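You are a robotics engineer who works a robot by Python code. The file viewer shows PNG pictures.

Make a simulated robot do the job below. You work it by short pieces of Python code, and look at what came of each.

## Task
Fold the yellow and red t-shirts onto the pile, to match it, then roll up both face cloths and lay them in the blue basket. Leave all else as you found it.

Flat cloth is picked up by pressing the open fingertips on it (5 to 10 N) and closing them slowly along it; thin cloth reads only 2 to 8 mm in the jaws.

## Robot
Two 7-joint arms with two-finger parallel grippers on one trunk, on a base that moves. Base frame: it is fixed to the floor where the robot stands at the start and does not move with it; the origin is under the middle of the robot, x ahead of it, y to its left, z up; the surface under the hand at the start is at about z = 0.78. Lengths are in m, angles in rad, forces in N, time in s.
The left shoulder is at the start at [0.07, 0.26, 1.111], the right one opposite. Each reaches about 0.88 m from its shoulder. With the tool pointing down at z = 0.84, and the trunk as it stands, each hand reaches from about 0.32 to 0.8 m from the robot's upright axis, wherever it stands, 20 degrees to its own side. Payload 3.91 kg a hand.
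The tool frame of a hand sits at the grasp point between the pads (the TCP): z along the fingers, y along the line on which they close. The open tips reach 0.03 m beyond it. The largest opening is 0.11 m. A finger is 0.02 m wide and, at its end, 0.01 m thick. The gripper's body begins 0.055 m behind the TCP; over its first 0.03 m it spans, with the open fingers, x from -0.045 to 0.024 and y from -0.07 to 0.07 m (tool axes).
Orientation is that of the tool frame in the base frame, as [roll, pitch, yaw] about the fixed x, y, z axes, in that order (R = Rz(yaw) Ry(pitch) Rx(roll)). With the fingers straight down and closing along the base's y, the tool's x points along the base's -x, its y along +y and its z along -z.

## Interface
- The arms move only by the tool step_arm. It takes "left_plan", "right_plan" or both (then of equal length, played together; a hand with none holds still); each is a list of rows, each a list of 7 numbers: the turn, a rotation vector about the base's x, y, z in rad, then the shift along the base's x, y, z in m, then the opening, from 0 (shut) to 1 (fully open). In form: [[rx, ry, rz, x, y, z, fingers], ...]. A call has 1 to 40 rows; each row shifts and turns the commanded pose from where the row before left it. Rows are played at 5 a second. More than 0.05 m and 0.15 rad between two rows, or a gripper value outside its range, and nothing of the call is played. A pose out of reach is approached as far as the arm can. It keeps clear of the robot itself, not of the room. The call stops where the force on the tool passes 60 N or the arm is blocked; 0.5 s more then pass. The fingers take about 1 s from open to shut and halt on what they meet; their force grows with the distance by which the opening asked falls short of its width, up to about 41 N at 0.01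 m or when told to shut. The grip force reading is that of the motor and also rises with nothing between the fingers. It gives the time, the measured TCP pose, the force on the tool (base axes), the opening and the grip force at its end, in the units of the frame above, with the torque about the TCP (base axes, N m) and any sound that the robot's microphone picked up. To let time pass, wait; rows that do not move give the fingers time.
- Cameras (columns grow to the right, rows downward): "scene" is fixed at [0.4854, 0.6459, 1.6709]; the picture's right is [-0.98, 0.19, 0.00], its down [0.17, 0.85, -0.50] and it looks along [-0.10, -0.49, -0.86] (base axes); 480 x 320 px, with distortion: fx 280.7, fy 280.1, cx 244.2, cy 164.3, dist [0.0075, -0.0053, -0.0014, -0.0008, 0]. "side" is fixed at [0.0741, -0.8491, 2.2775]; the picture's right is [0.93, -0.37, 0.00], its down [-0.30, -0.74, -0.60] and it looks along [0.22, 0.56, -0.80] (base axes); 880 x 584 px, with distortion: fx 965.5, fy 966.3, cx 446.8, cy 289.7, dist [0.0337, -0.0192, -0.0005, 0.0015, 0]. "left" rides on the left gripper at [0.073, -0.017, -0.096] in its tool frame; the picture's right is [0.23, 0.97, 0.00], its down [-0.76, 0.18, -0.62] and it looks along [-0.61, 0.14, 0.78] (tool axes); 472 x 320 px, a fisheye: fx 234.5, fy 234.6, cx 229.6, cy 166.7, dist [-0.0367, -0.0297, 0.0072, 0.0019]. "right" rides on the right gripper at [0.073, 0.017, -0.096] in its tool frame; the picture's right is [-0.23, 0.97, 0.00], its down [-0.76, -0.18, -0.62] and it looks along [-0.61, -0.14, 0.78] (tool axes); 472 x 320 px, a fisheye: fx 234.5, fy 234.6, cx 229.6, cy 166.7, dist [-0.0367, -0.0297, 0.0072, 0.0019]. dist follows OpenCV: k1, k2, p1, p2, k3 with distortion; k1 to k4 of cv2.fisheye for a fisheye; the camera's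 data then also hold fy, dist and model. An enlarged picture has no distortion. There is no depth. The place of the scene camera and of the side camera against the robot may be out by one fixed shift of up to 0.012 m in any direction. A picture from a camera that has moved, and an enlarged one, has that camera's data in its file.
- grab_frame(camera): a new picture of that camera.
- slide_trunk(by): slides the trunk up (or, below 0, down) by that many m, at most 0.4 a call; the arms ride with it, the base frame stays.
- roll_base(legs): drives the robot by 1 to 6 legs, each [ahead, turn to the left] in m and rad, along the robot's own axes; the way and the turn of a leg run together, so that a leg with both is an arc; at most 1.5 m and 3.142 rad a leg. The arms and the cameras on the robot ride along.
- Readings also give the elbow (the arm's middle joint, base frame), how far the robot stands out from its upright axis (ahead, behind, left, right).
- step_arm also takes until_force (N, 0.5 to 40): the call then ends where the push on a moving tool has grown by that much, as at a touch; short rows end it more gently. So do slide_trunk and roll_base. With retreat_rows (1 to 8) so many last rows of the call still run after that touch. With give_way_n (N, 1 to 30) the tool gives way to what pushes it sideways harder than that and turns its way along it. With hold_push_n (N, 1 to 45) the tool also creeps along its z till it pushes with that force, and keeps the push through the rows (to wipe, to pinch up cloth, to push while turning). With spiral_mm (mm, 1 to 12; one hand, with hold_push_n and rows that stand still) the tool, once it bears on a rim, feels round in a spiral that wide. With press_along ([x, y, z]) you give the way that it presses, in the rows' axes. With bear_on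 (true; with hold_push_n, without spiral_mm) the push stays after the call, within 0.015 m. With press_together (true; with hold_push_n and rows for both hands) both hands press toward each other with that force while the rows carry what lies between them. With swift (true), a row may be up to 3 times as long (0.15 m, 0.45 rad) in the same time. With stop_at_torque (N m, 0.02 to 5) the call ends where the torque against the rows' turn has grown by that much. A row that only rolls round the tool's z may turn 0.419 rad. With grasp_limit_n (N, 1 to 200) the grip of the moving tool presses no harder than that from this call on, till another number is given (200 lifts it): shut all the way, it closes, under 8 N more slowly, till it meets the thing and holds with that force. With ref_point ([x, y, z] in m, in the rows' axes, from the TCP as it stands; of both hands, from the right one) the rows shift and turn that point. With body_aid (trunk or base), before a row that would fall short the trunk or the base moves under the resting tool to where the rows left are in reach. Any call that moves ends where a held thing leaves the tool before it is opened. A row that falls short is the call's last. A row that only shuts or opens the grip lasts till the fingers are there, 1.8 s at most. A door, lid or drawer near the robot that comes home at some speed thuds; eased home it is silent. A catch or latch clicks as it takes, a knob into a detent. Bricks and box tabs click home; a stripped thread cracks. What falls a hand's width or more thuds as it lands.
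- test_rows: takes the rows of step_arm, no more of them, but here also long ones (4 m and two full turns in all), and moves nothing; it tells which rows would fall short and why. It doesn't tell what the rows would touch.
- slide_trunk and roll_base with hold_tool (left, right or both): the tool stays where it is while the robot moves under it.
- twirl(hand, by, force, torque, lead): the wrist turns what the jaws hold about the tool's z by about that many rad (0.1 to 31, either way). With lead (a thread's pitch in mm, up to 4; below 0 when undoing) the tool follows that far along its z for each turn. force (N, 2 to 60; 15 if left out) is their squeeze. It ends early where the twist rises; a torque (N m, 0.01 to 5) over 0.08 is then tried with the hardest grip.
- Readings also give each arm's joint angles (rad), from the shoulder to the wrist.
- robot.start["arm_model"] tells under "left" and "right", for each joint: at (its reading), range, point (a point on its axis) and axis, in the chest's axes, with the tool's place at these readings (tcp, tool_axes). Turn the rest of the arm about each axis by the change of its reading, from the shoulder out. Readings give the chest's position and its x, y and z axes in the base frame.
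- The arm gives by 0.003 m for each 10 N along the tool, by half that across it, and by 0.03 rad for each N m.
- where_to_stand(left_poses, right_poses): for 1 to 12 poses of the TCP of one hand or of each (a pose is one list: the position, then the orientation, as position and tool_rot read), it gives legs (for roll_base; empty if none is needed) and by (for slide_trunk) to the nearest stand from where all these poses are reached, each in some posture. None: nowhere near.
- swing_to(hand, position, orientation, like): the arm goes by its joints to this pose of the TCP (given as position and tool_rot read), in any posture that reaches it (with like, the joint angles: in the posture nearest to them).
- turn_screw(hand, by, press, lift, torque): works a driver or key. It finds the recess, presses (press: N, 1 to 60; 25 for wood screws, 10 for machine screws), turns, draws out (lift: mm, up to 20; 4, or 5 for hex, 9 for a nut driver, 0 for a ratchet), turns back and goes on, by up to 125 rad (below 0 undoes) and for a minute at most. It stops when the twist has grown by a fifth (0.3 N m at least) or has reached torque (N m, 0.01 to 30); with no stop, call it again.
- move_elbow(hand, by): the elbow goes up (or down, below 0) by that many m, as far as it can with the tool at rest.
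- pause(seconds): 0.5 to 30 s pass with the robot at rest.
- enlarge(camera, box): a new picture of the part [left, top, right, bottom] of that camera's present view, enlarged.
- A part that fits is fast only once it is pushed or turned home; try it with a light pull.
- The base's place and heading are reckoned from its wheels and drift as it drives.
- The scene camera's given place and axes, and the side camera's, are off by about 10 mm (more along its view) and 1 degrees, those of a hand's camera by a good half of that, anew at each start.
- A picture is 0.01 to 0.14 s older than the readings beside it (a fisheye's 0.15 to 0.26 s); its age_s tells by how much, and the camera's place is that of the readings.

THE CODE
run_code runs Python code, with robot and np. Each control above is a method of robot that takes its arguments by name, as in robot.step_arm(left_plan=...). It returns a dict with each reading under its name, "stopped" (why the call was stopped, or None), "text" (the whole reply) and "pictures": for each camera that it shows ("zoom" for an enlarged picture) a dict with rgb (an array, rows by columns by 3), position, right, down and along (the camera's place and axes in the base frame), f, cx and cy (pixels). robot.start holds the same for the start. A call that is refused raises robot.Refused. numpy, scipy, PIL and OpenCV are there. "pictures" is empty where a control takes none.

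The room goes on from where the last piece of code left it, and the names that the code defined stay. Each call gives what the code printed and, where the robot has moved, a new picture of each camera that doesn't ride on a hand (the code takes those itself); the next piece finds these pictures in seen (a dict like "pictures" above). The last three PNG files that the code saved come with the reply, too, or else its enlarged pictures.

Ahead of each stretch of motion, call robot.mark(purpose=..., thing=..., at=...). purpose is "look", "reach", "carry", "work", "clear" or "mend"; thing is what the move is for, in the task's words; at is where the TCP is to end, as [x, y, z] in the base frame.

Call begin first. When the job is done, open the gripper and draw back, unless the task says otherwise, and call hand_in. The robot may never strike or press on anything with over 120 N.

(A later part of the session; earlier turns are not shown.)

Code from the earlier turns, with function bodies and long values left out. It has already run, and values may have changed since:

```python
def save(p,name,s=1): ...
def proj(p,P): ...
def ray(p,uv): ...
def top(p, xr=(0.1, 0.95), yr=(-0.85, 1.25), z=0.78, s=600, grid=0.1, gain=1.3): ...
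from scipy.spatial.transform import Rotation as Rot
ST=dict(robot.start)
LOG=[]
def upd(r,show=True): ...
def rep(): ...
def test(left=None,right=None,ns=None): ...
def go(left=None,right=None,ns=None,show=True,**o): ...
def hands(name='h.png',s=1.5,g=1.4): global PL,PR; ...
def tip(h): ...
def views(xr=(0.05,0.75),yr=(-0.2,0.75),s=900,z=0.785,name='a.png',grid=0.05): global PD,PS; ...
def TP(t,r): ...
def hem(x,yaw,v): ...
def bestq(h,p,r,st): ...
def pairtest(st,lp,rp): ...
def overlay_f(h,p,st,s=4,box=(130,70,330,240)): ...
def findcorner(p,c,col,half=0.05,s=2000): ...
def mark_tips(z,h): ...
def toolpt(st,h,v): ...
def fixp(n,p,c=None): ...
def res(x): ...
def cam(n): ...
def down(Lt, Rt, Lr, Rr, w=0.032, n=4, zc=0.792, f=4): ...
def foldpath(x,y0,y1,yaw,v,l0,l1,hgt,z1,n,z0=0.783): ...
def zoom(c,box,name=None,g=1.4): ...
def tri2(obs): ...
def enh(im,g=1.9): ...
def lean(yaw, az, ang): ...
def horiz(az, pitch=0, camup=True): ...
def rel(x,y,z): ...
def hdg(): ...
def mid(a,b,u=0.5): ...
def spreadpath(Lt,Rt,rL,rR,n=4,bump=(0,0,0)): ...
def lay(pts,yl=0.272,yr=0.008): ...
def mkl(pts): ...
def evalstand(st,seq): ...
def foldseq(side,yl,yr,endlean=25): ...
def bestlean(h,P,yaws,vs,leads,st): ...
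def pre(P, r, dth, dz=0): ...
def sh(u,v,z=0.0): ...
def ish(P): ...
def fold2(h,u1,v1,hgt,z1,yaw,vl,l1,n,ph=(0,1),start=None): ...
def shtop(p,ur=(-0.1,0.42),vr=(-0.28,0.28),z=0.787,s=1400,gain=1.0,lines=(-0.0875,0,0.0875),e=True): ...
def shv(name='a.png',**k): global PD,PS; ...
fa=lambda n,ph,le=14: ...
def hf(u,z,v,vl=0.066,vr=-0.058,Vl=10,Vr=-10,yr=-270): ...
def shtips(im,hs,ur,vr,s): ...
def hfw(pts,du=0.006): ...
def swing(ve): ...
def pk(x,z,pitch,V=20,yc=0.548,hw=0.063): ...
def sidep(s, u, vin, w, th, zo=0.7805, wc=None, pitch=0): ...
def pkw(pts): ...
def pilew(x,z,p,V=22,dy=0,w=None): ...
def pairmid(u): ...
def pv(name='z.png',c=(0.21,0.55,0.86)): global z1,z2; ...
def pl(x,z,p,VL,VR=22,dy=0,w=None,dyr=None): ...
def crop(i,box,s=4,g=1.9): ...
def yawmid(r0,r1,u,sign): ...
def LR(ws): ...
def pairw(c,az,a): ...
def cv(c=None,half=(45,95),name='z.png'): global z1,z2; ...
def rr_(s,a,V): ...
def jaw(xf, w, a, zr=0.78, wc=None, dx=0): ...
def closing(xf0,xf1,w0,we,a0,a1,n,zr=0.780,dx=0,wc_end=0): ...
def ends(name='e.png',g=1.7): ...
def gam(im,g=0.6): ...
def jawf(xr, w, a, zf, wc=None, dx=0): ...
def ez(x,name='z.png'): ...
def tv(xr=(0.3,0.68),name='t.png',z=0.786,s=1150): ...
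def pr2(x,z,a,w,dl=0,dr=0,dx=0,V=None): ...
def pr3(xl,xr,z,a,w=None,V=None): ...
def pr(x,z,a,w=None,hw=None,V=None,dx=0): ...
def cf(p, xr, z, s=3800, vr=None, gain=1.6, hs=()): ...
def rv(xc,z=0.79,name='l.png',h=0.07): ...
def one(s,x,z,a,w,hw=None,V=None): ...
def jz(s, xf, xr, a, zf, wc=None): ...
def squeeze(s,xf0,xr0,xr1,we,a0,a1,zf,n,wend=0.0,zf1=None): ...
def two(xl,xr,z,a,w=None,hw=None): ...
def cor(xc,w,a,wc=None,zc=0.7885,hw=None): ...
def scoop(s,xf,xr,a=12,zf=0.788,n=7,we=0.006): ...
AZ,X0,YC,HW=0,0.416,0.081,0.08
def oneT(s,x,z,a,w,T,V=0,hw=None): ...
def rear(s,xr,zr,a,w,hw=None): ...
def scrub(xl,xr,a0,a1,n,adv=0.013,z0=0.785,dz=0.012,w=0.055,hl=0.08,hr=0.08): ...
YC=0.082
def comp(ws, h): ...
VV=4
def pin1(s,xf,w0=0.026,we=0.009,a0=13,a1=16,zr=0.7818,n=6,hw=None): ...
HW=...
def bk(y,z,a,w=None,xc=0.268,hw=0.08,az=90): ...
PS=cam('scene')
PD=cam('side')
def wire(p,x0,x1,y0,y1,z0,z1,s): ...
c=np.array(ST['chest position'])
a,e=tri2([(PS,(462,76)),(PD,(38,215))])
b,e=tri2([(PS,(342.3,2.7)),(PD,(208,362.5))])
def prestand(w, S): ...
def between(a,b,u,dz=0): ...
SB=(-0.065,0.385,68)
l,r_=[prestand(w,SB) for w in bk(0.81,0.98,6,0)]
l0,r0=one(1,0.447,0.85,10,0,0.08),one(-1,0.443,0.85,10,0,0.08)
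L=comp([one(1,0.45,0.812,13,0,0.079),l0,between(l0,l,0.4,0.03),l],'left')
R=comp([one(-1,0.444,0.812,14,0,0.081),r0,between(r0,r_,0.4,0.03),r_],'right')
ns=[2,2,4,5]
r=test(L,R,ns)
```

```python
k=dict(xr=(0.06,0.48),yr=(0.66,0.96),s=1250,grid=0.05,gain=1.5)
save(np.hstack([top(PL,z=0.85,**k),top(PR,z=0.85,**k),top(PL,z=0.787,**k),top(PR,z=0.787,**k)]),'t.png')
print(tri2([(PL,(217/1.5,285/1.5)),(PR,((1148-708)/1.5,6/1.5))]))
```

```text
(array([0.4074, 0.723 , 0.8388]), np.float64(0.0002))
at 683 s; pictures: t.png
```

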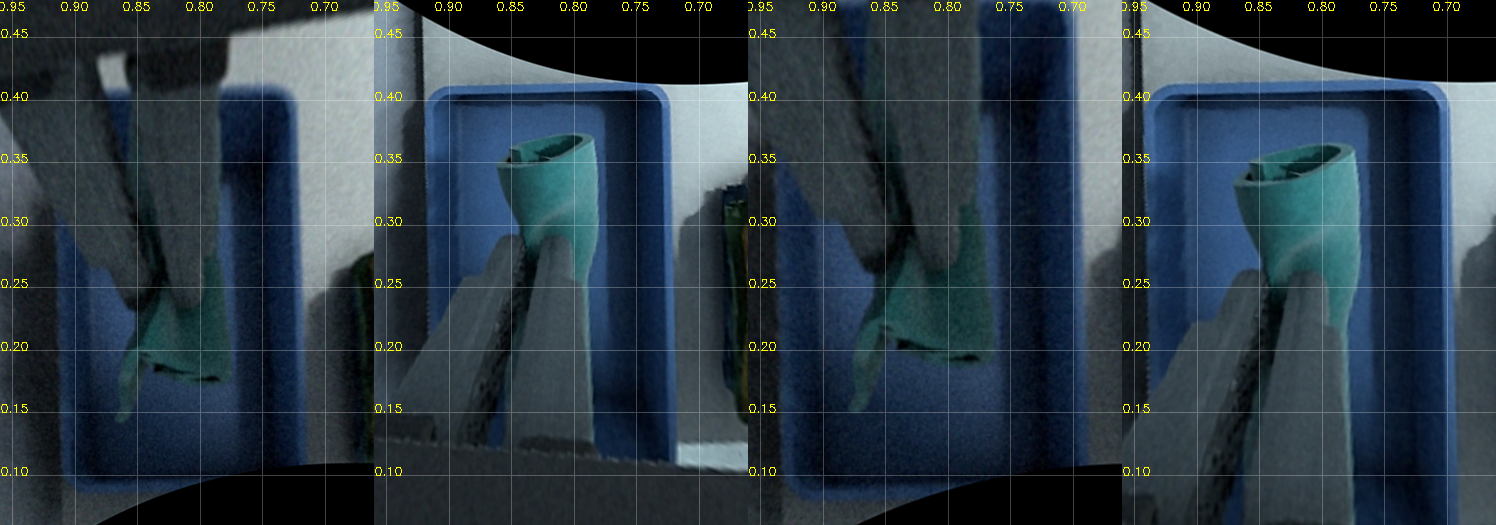

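```python
import inspect
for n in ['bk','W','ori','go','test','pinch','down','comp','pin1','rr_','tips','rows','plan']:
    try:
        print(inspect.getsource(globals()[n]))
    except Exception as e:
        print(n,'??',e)
rep();print(AZ,X0,YC,HW,VV,ST['robot x, y, heading'])
hands('h.png');cv([0.25,0.82,0.88],(62,90),'z.png')
```

```text
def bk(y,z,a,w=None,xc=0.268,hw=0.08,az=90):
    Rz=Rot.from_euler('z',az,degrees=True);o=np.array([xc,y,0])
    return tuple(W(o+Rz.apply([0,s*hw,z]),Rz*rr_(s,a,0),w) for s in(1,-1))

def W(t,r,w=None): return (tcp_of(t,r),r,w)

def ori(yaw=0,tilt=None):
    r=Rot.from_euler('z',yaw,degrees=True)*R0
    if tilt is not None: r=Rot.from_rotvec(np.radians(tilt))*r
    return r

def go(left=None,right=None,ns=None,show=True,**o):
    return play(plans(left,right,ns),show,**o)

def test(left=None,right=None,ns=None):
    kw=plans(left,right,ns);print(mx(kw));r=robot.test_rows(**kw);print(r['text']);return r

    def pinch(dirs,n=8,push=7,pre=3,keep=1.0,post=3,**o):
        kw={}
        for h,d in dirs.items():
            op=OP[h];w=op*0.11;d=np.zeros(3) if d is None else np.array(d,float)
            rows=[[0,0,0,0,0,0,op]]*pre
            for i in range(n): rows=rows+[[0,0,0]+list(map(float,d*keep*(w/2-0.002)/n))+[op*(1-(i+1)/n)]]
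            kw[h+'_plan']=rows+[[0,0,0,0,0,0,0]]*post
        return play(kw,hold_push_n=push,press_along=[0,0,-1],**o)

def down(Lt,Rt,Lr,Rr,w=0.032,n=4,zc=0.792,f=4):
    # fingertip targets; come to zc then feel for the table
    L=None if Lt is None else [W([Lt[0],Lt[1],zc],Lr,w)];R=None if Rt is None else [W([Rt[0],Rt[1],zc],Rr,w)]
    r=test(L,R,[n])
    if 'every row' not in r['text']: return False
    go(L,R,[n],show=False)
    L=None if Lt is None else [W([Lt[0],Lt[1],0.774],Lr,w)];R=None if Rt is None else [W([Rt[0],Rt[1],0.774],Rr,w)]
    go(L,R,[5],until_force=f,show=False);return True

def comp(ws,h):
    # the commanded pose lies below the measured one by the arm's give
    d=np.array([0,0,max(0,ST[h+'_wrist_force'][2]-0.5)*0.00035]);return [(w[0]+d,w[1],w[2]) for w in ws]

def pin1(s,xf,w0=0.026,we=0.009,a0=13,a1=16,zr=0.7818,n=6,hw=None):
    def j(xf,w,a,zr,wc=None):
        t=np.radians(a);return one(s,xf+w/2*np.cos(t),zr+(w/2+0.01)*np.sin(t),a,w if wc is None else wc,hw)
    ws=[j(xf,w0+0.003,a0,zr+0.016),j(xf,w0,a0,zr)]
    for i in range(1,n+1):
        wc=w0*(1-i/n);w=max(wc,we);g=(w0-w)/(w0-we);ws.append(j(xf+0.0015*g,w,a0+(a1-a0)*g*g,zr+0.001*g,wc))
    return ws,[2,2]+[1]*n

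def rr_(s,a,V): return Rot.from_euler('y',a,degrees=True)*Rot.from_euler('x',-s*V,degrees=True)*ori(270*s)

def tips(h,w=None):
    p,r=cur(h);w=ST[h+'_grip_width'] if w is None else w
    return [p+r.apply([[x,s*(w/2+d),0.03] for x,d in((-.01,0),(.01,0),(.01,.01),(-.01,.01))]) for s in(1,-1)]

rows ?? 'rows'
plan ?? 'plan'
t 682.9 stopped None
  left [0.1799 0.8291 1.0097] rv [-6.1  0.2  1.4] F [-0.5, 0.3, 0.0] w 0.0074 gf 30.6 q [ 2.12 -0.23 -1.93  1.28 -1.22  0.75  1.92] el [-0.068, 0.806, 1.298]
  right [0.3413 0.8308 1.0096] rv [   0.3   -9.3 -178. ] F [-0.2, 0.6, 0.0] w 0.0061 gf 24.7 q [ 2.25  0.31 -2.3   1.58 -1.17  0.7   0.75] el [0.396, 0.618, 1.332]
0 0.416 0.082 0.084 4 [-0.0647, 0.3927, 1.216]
at 683 s; pictures: h.png, z.png
```

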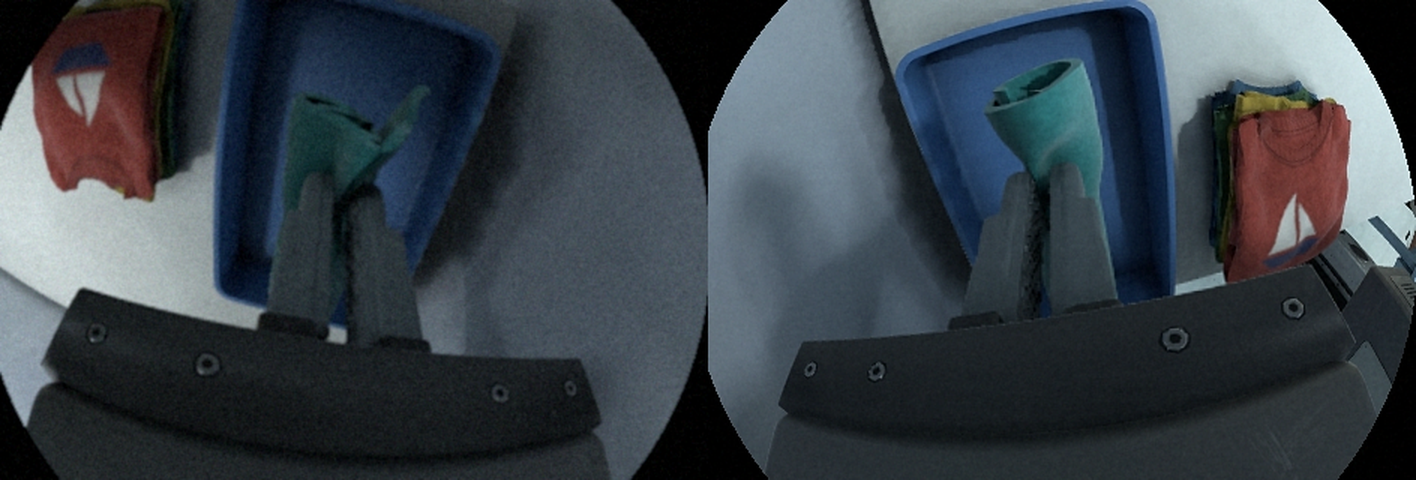

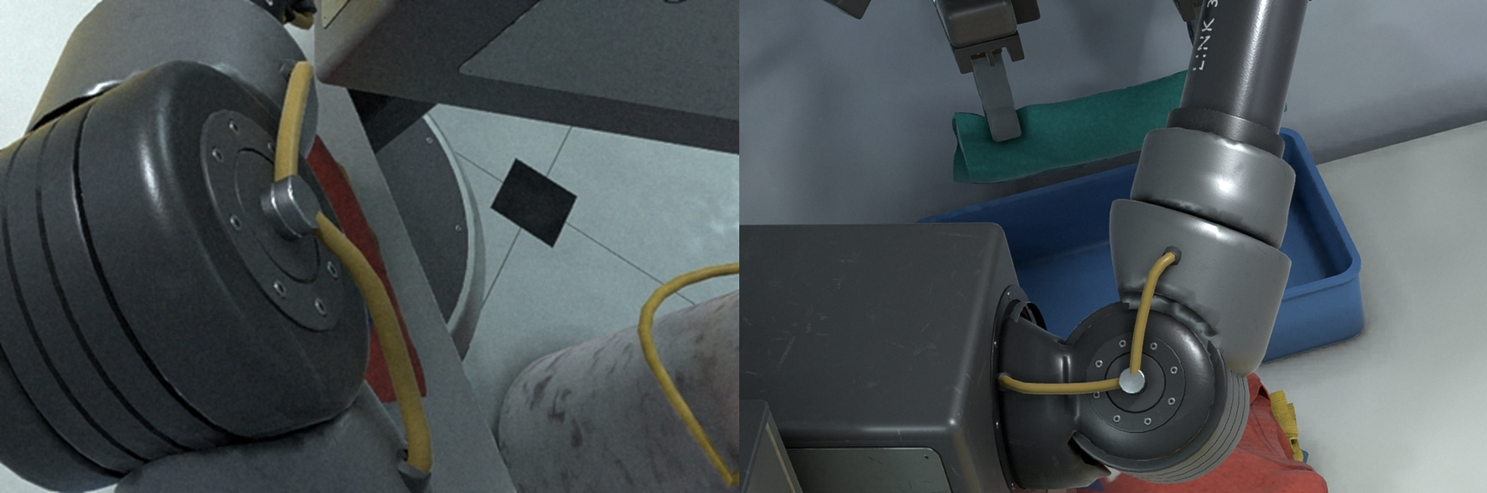

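```python
a=zoom('left',[165,30,315,180]);b=zoom('right',[150,20,300,170])
save(gam(np.hstack([a['rgb'],b['rgb']])),'l.png',1.4)
print(a['rgb'].shape)
print(tip('left'),tip('right'))
ws=[bk(0.80,0.90,9,xc=0.252),bk(0.792,0.845,12,xc=0.25),bk(0.80,0.832,12,xc=0.25),bk(0.825,0.818,12,xc=0.25),bk(0.85,0.806,11,xc=0.25),bk(0.862,0.80,10,xc=0.25)]
r=test(*LR(ws),[3,3,2,2,2,2])
```

```text
(472, 472, 3)
[0.1798592  0.8259063  0.97987051] [0.34145359 0.82767114 0.979764  ]
{'left_plan': (np.float64(0.0316), np.float64(0.019), 14), 'right_plan': (np.float64(0.0319), np.float64(0.02), 14)}
every row is in reach
at 683 s; pictures: scene, side, l.png
```

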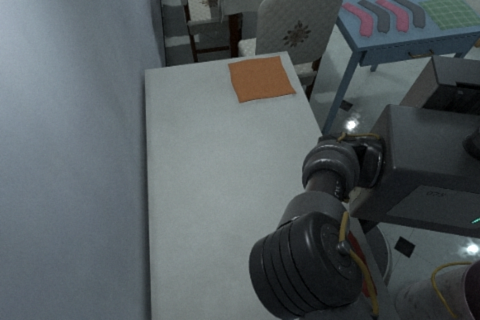

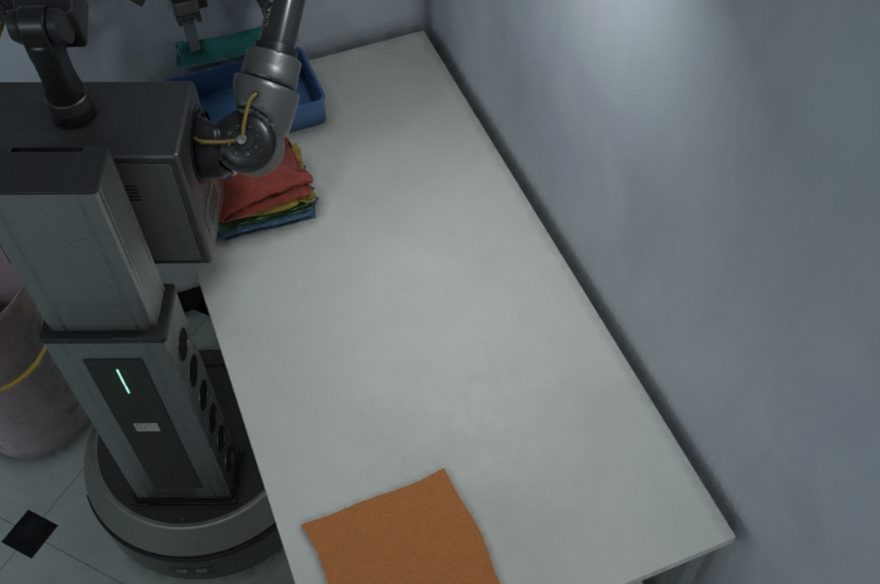

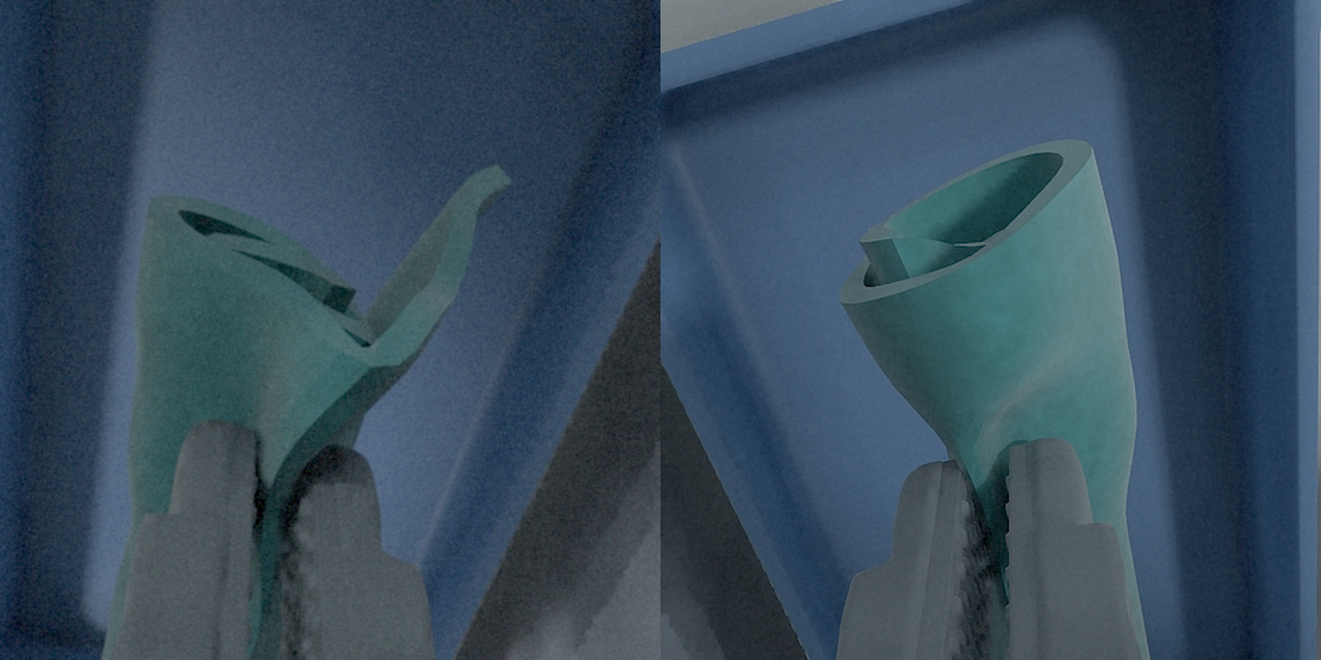

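```python
robot.mark(purpose='carry',thing='teal face cloth roll',at=[0.25,0.867,0.83])
r=go(*LR(ws[:2]),[3,3])
hands('h.png')
a=zoom('left',[145,20,335,210]);b=zoom('right',[130,10,320,200])
save(gam(np.hstack([a['rgb'],b['rgb']])),'l.png',1.4)
```

```text
t 685.3 stopped None
  left [0.171  0.798  0.8746] rv [-12.    0.1  -0.3] F [-0.8, 0.2, -0.3] w 0.0072 gf 30.5 q [ 1.85 -0.19 -1.95  1.42 -1.09  0.52  2.01] el [-0.066, 0.849, 1.206]
  right [0.3297 0.799  0.8743] rv [ -0.2  18.8 179. ] F [0.2, -0.1, 0.0] w 0.0059 gf 24.8 q [ 1.97  0.35 -2.24  1.68 -1.15  0.48  0.88] el [0.424, 0.654, 1.241]
["left joints allow a turn about the tool's z of: [3.142, -1.047]", "right joints allow a turn about the tool's z of: [2.094, -4.014]"]
at 685 s; pictures: scene, side, h.png, l.png
```

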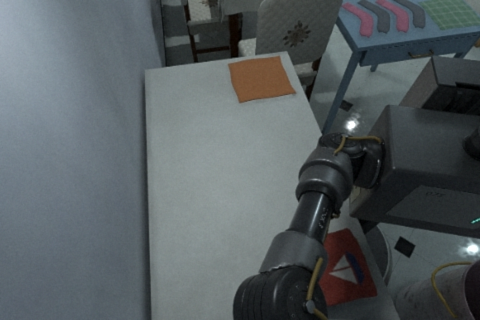

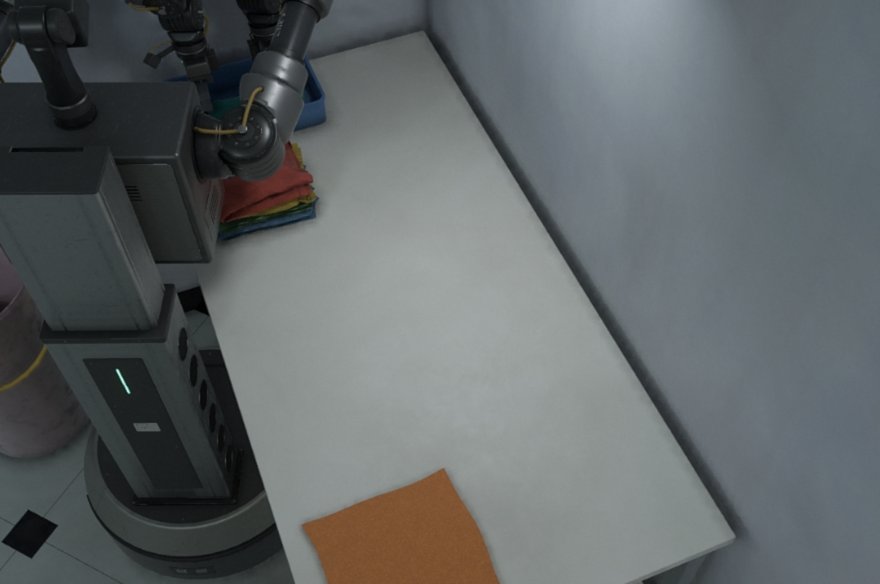

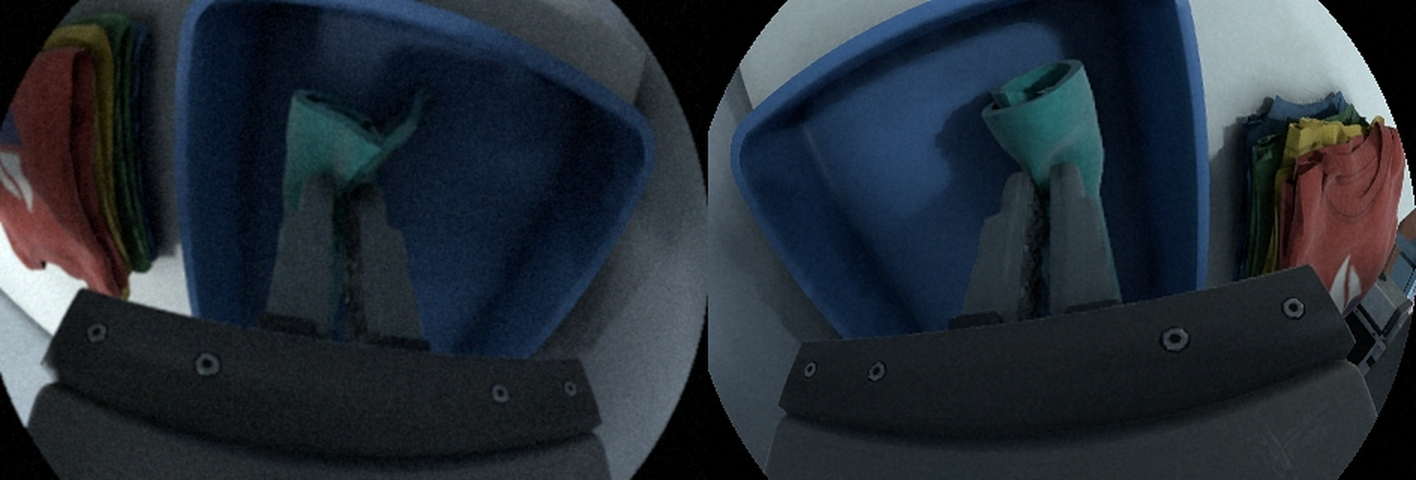

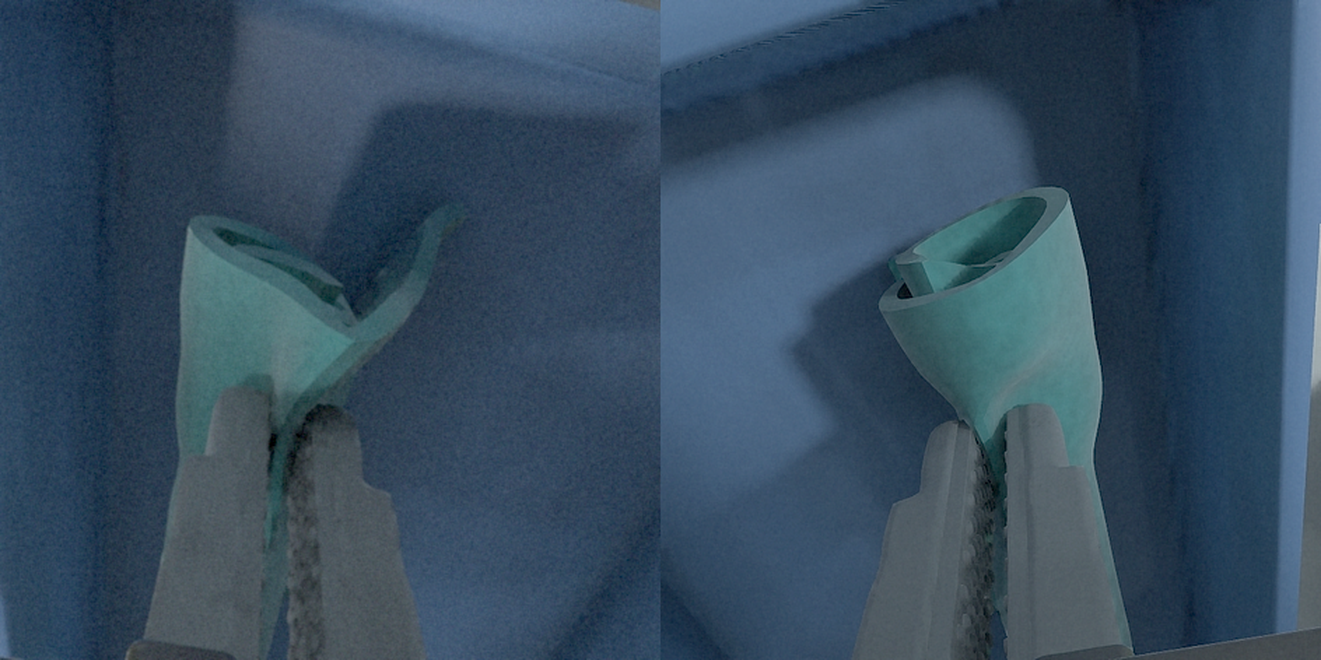

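```python
r=go(*LR(ws[2:5]),[2,3,3])
hands('h.png')
a=zoom('left',[145,20,335,210]);b=zoom('right',[130,10,320,200])
save(gam(np.hstack([a['rgb'],b['rgb']])),'l.png',1.4)
```

```text
t 687.4 stopped None
  left [0.1697 0.8557 0.8366] rv [-11.1  -0.    0.4] F [-1.1, -0.9, 3.6] w 0.0072 gf 30.2 q [ 1.78 -0.21 -2.07  1.22 -1.06  0.56  1.84] el [-0.06, 0.853, 1.178]
  right [0.3298 0.8563 0.836 ] rv [  -0.4  -17.6 -179. ] F [-0.2, -0.7, 2.2] w 0.0061 gf 25.7 q [ 1.84  0.23 -2.26  1.36 -1.16  0.52  0.73] el [0.391, 0.691, 1.198]
["left joints allow a turn about the tool's z of: [5.236, -1.396]", "right joints allow a turn about the tool's z of: [2.269, -3.84]"]
at 687 s; pictures: scene, side, h.png, l.png
```

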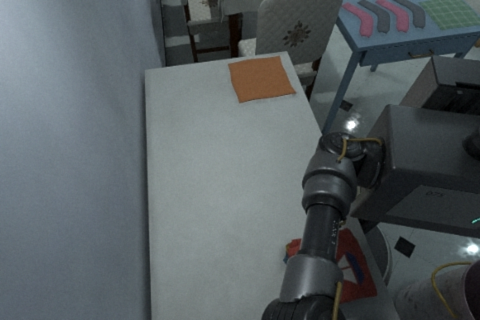

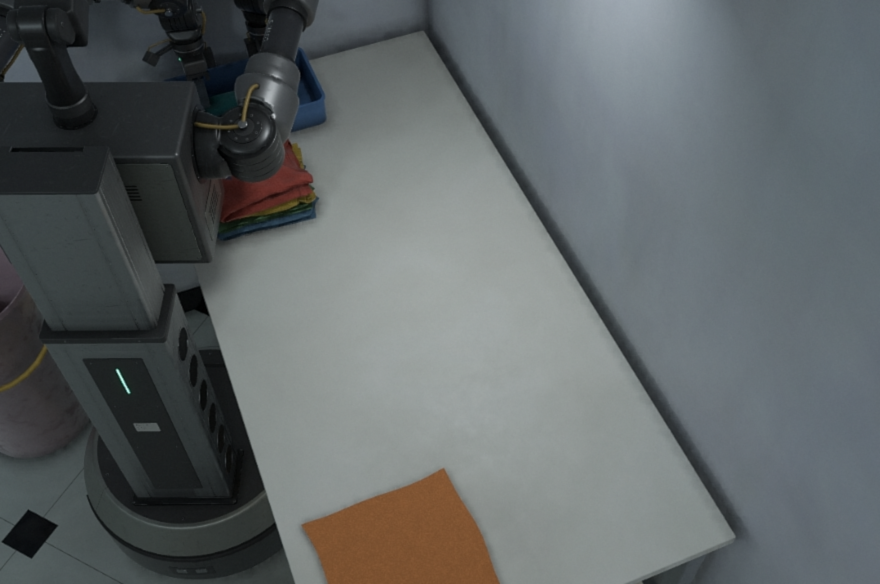

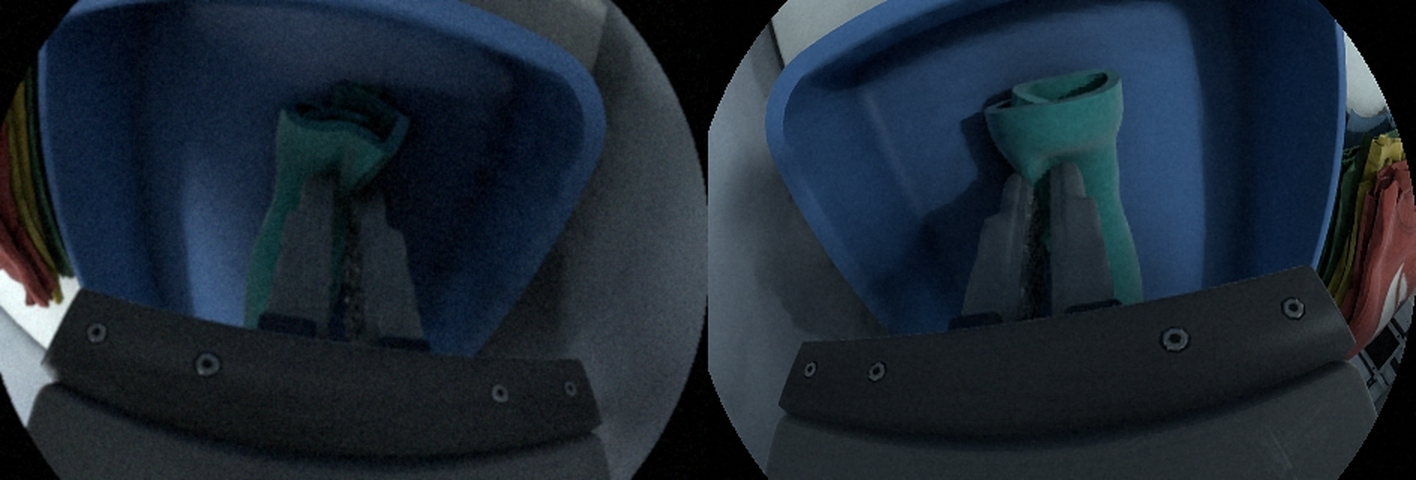

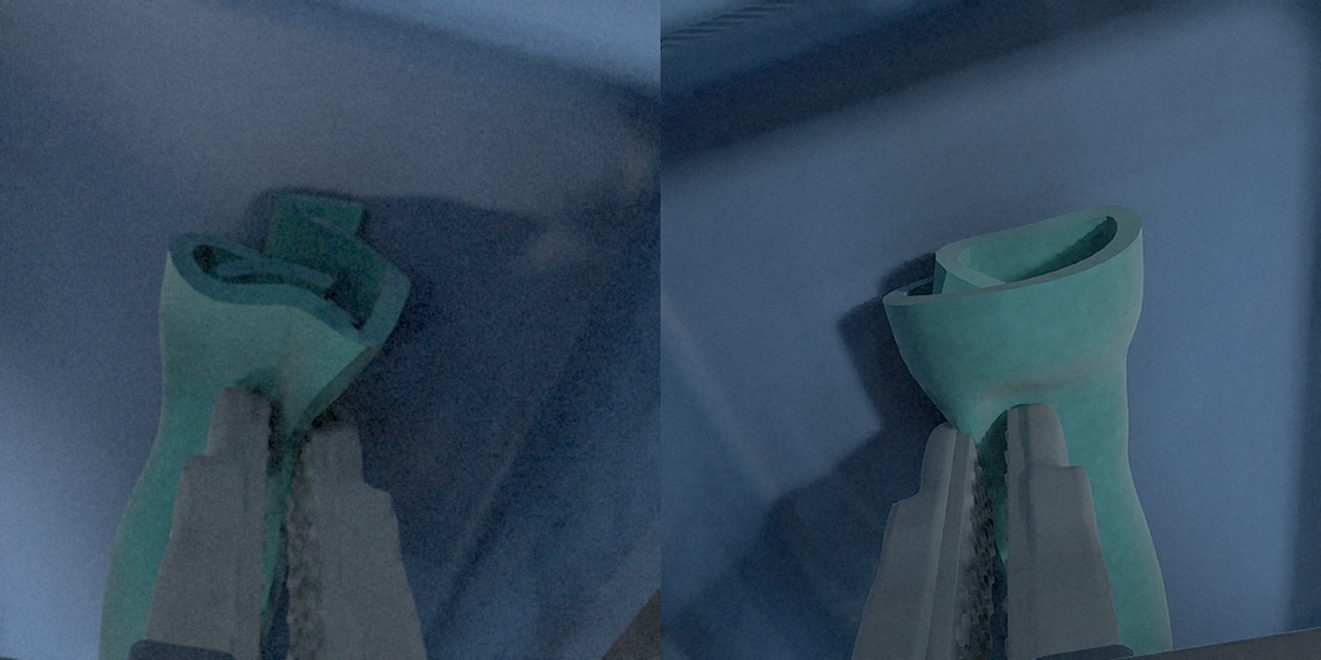

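```python
im=np.hstack([top(PL,(0.07,0.25),(0.72,0.94),z=0.792,s=3000,grid=0.02,gain=2.2),top(PR,(0.25,0.43),(0.72,0.94),z=0.792,s=3000,grid=0.02,gain=1.6)])
save(im,'a.png')
a=zoom('left',[180,40,290,150]);b=zoom('right',[175,30,285,140])
save(gam(np.hstack([a['rgb'],b['rgb']]),0.5),'l.png',1.4)
print(tip('left'),tip('right'),ST['chest'] if 'chest' in ST else [k for k in ST])
```

```text
[0.16973805 0.84992856 0.80716042] [0.32966452 0.85046928 0.80657239] ['stopped', 'text', 't', 'left_position', 'left_tool_rot', 'left_wrist_force', 'left_ft_torque', 'left_grip_width', 'left_finger_force', 'left_joint angles', 'left_elbow', 'right_position', 'right_tool_rot', 'right_wrist_force', 'right_ft_torque', 'right_grip_width', 'right_finger_force', 'right_joint angles', 'right_elbow', 'trunk travel left (down, up)', 'robot x, y, heading', 'stands out', 'chest position', 'chest axes', 'pictures', 'arm_model', "left joints allow a turn about the tool's z of", "right joints allow a turn about the tool's z of", 'stopped in row 5 (left hand)', 'left_mean force', 'right_mean force', 'stopped in row 6 (left hand)', 'right_still pressing with', 'stopped in row 5 (right hand)', 'stopped in row 7 (right hand)', 'stopped in row 3 (right hand)', 'stopped in row 10 (right hand)', 'stopped in row 3 (left hand)']
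at 687 s; pictures: a.png, l.png
```

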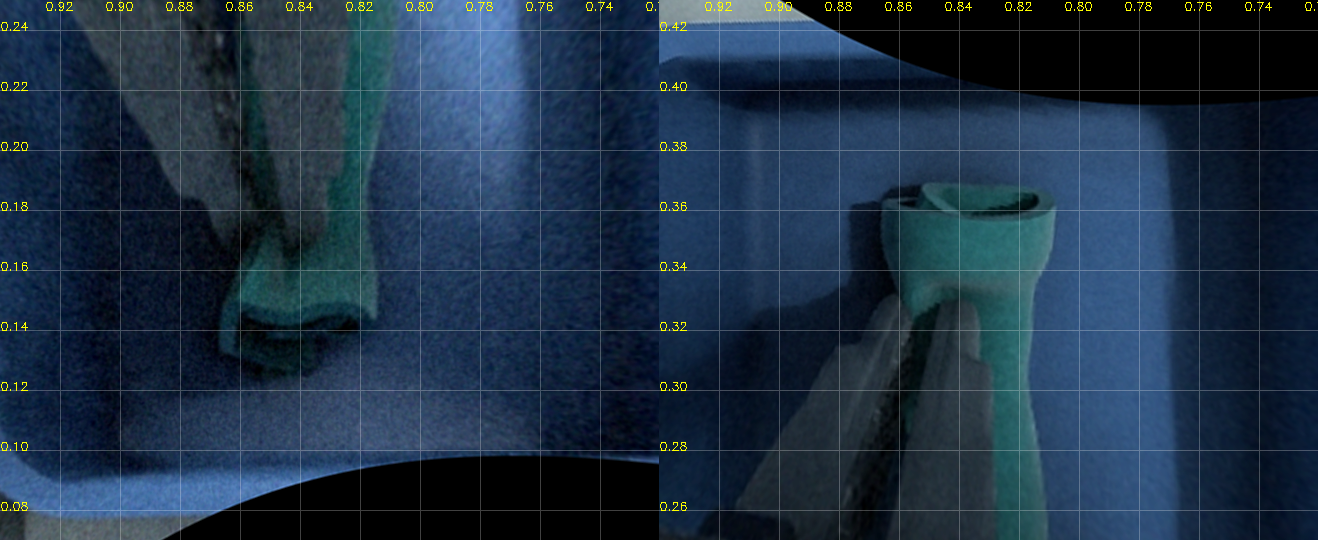

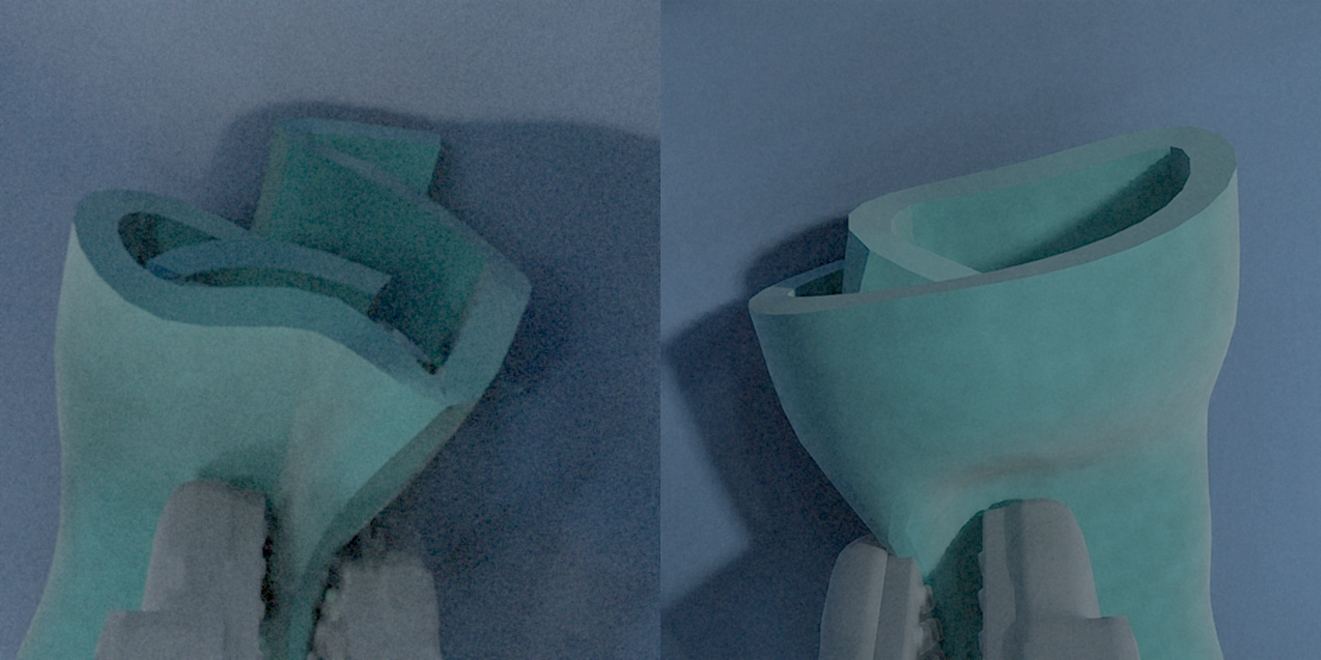

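```python
fr=[(n,p,s) for n,p,s in LOG[-8:] if n=='left']
for n,p,s in fr: print(s['t'],s['left_position'])
p=fixp('left',fr[-2][1])
def hitx(p,uv,x):
    d=ray(p,uv)[0];return p['position']+d*(x-p['position'][0])/d[0]
for nm,uv,x in [('corner',(427/1.5,92/1.5),0.123),('knee',(414/1.5,130/1.5),0.128),('root',(378/1.5,146/1.5),0.133),('front',(296/1.5,93/1.5),0.138)]:
    print(nm,np.round(hitx(p,uv,x),4),np.round(hitx(p,uv,x+0.006),4))
for y,z,a in[(0.78,0.865,30),(0.81,0.85,25),(0.84,0.835,20),(0.875,0.812,10),(0.88,0.812,6)]:
    print(y,z,a,end=' ');test(*LR([bk(y,z,a,xc=0.25)]),[6])
```

```text
682.9 [0.1799, 0.8291, 1.0097]
685.3 [0.171, 0.798, 0.8746]
687.4 [0.1697, 0.8557, 0.8366]
corner [0.123  0.8132 0.8178] [0.129  0.8161 0.7771]
knee [0.128  0.8097 0.8673] [0.134  0.8112 0.8451]
root [0.133  0.8012 0.8768] [0.139  0.8009 0.8598]
front [0.138  0.7601 0.8236] [0.144  0.7532 0.8003]
0.78 0.865 30 {'left_plan': (np.float64(0.0136), np.float64(0.055), 6), 'right_plan': (np.float64(0.0137), np.float64(0.055), 6)}
every row is in reach
0.81 0.85 25 {'left_plan': (np.float64(0.0087), np.float64(0.04), 6), 'right_plan': (np.float64(0.0089), np.float64(0.04), 6)}
every row is in reach
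0.84 0.835 20 {'left_plan': (np.float64(0.0045), np.float64(0.026), 6), 'right_plan': (np.float64(0.0046), np.float64(0.026), 6)}
every row is in reach
0.875 0.812 10 {'left_plan': (np.float64(0.0042), np.float64(0.003), 6), 'right_plan': (np.float64(0.0041), np.float64(0.004), 6)}
every row is in reach
0.88 0.812 6 {'left_plan': (np.float64(0.0047), np.float64(0.015), 6), 'right_plan': (np.float64(0.0046), np.float64(0.015), 6)}
every row is in reach
at 687 s; pictures: scene, side
```

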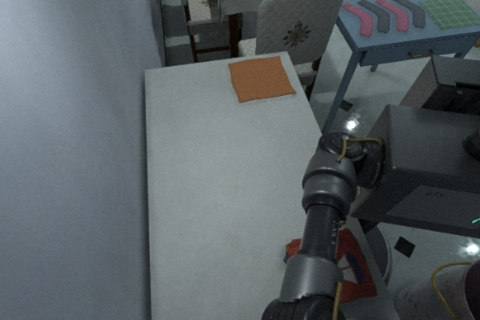

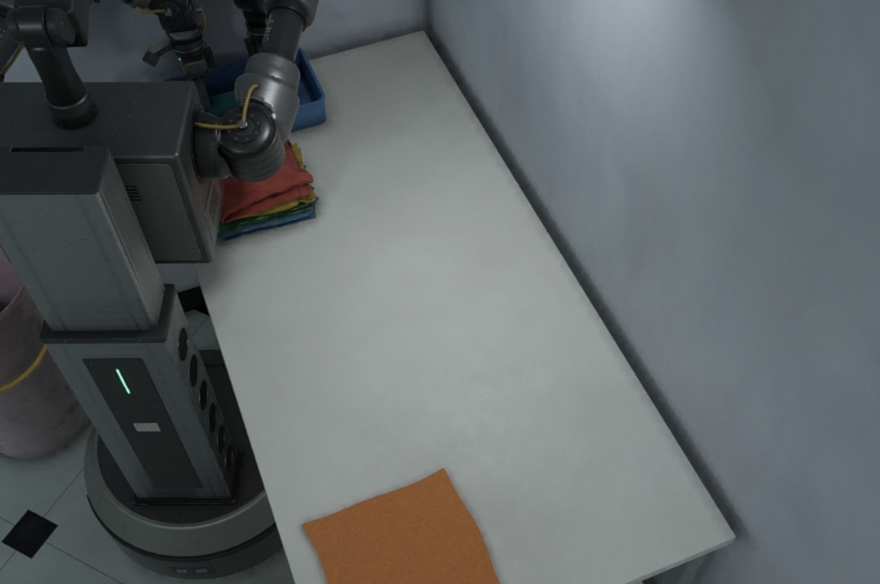

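```python
robot.mark(purpose='mend',thing='teal face cloth roll',at=[0.25,0.79,0.895])
ws=[bk(0.845,0.835,12,xc=0.25),bk(0.81,0.864,17,xc=0.25),bk(0.778,0.866,22,xc=0.25)]
r=test(*LR(ws),[2,2,2])
if 'every row' in r['text']:
    go(*LR(ws),[2,2,2])
    hands('h.png')
    a=zoom('left',[165,20,315,170]);b=zoom('right',[150,10,300,160])
    save(gam(np.hstack([a['rgb'],b['rgb']]),0.5),'l.png',1.4)
```

```text
{'left_plan': (np.float64(0.022), np.float64(0.044), 6), 'right_plan': (np.float64(0.022), np.float64(0.044), 6)}
every row is in reach
t 689.5 stopped None
  left [0.1696 0.7898 0.8924] rv [-21.7   0.   -0.1] F [-0.5, 0.3, -0.3] w 0.007 gf 30.2 q [ 1.83 -0.16 -1.92  1.36 -1.1   0.69  1.96] el [-0.075, 0.857, 1.202]
  right [0.3306 0.789  0.8936] rv [-1.000e-01  3.400e+01  1.766e+02] F [-0.3, 0.6, 0.6] w 0.0054 gf 41.4 q [ 1.95  0.28 -2.23  1.54 -1.33  0.66  0.74] el [0.403, 0.67, 1.238]
["left joints allow a turn about the tool's z of: [5.411, -1.222]", "right joints allow a turn about the tool's z of: [2.269, -3.84]"]
at 690 s; pictures: scene, side, h.png, l.png
```

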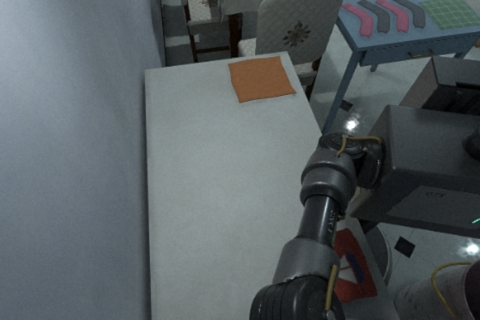

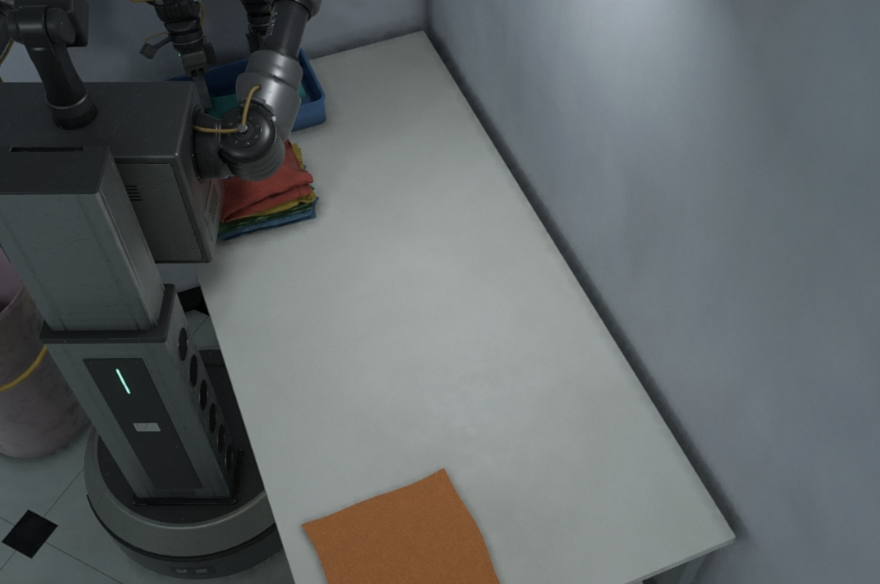

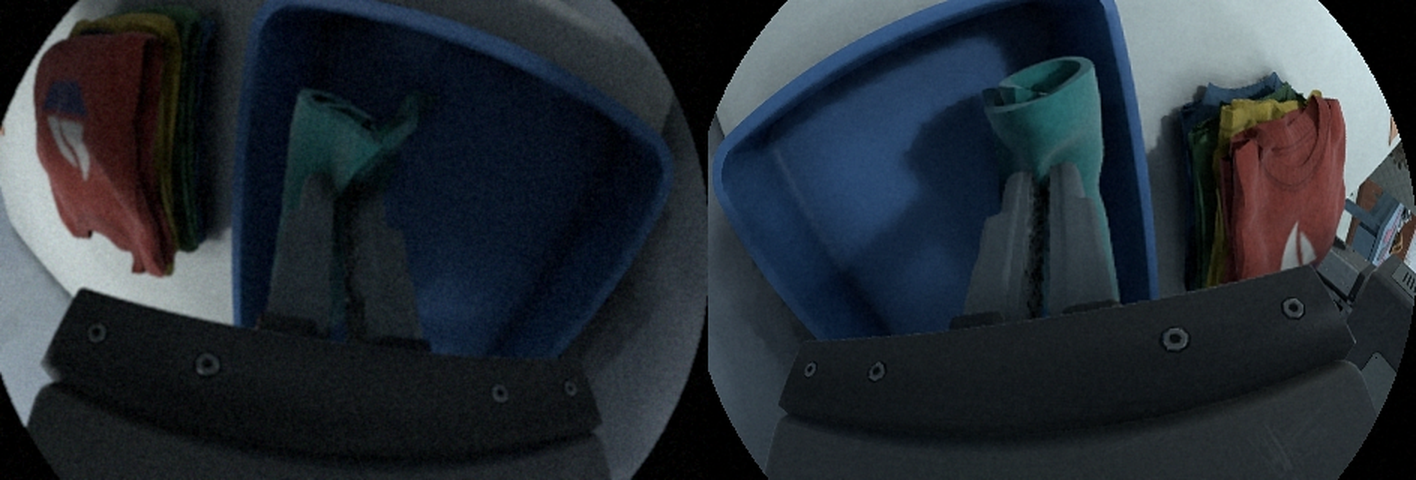

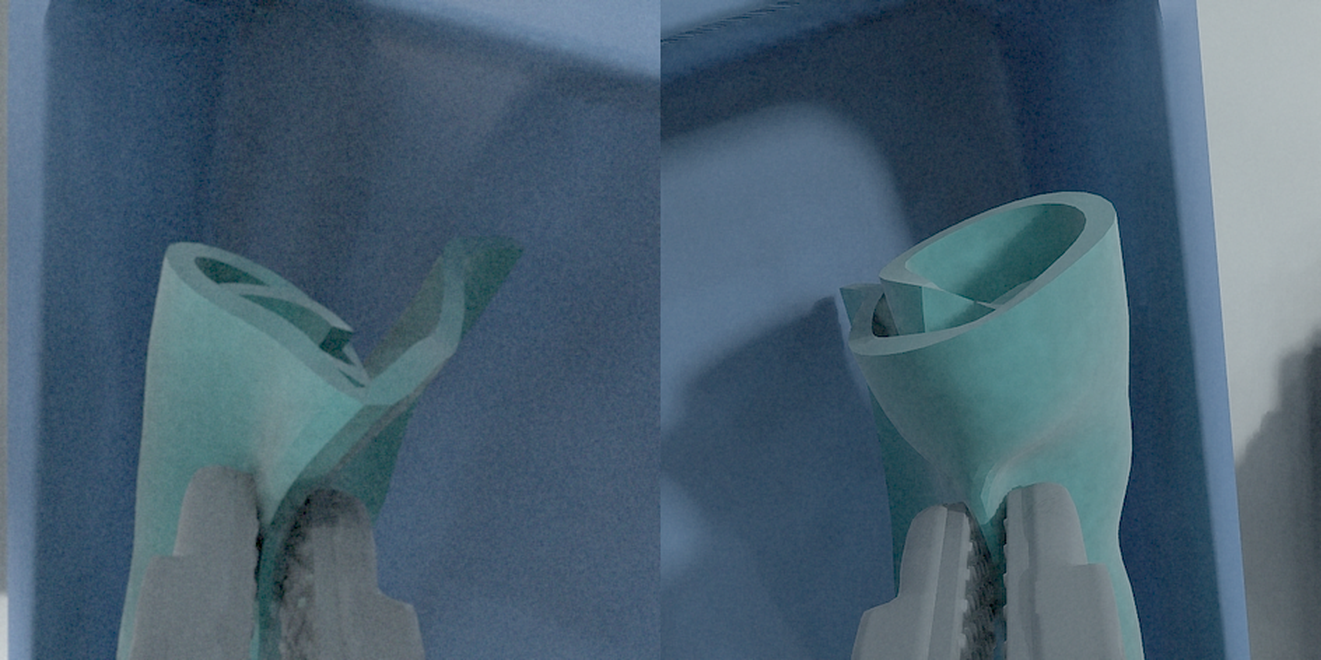

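```python
def hitz(p,uv,z):
    d=ray(p,uv)[0];return p['position']+d*(z-p['position'][2])/d[2]
for z in(0.79,0.80,0.81):
    print(z,np.round(hitz(a,(522/1.4,252/1.4),z),4),np.round(hitz(a,(452/1.4,243/1.4),z),4),np.round(hitz(b,((840-661)/1.4,288/1.4),z),4))
print(tip('left'),tip('right'))
```

```text
0.79 [0.1281 0.7974 0.79  ] [0.1307 0.7828 0.79  ] [0.3627 0.7796 0.79  ]
0.8 [0.1266 0.7981 0.8   ] [0.1291 0.7843 0.8   ] [0.3643 0.7811 0.8   ]
0.81 [0.1251 0.7987 0.81  ] [0.1275 0.7857 0.81  ] [0.3659 0.7825 0.81  ]
[0.16958234 0.77871162 0.86452443] [0.33063342 0.77785579 0.86574672]
at 690 s; pictures: none, as the robot has not moved
```

```python
robot.mark(purpose='carry',thing='teal face cloth roll',at=[0.25,0.88,0.84])
ws=[bk(0.768,0.892,25,xc=0.25),bk(0.785,0.882,24,xc=0.25),bk(0.808,0.873,20,xc=0.25),bk(0.833,0.863,15,xc=0.25),bk(0.856,0.847,11,xc=0.25),bk(0.870,0.828,8,xc=0.25)]
ns=[3,2,2,2,2,2]
r=test(*LR(ws),ns)
if 'every row' in r['text']:
    go(*LR(ws),ns)
    hands('h.png')
    a=zoom('left',[165,20,315,170]);b=zoom('right',[150,10,300,160])
    save(gam(np.hstack([a['rgb'],b['rgb']]),0.5),'l.png',1.4)
```

```text
{'left_plan': (np.float64(0.0159), np.float64(0.044), 13), 'right_plan': (np.float64(0.0152), np.float64(0.044), 13)}
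every row is in reach
t 692.9 stopped None
  left [0.1703 0.8738 0.8569] rv [-8.4 -0.3 -0.2] F [-0.7, 0.1, -0.1] w 0.0068 gf 28.8 q [ 1.82 -0.21 -2.08  1.2  -1.08  0.56  1.81] el [-0.061, 0.85, 1.194]
  right [0.3296 0.8749 0.857 ] rv [ -0.2  12.3 179.6] F [0.3, 0.3, 0.4] w 0.0052 gf 40.9 q [ 1.87  0.22 -2.24  1.35 -1.15  0.5   0.73] el [0.388, 0.689, 1.211]
["left joints allow a turn about the tool's z of: [5.236, -1.396]", "right joints allow a turn about the tool's z of: [2.269, -3.84]"]
at 693 s; pictures: scene, side, h.png, l.png
```

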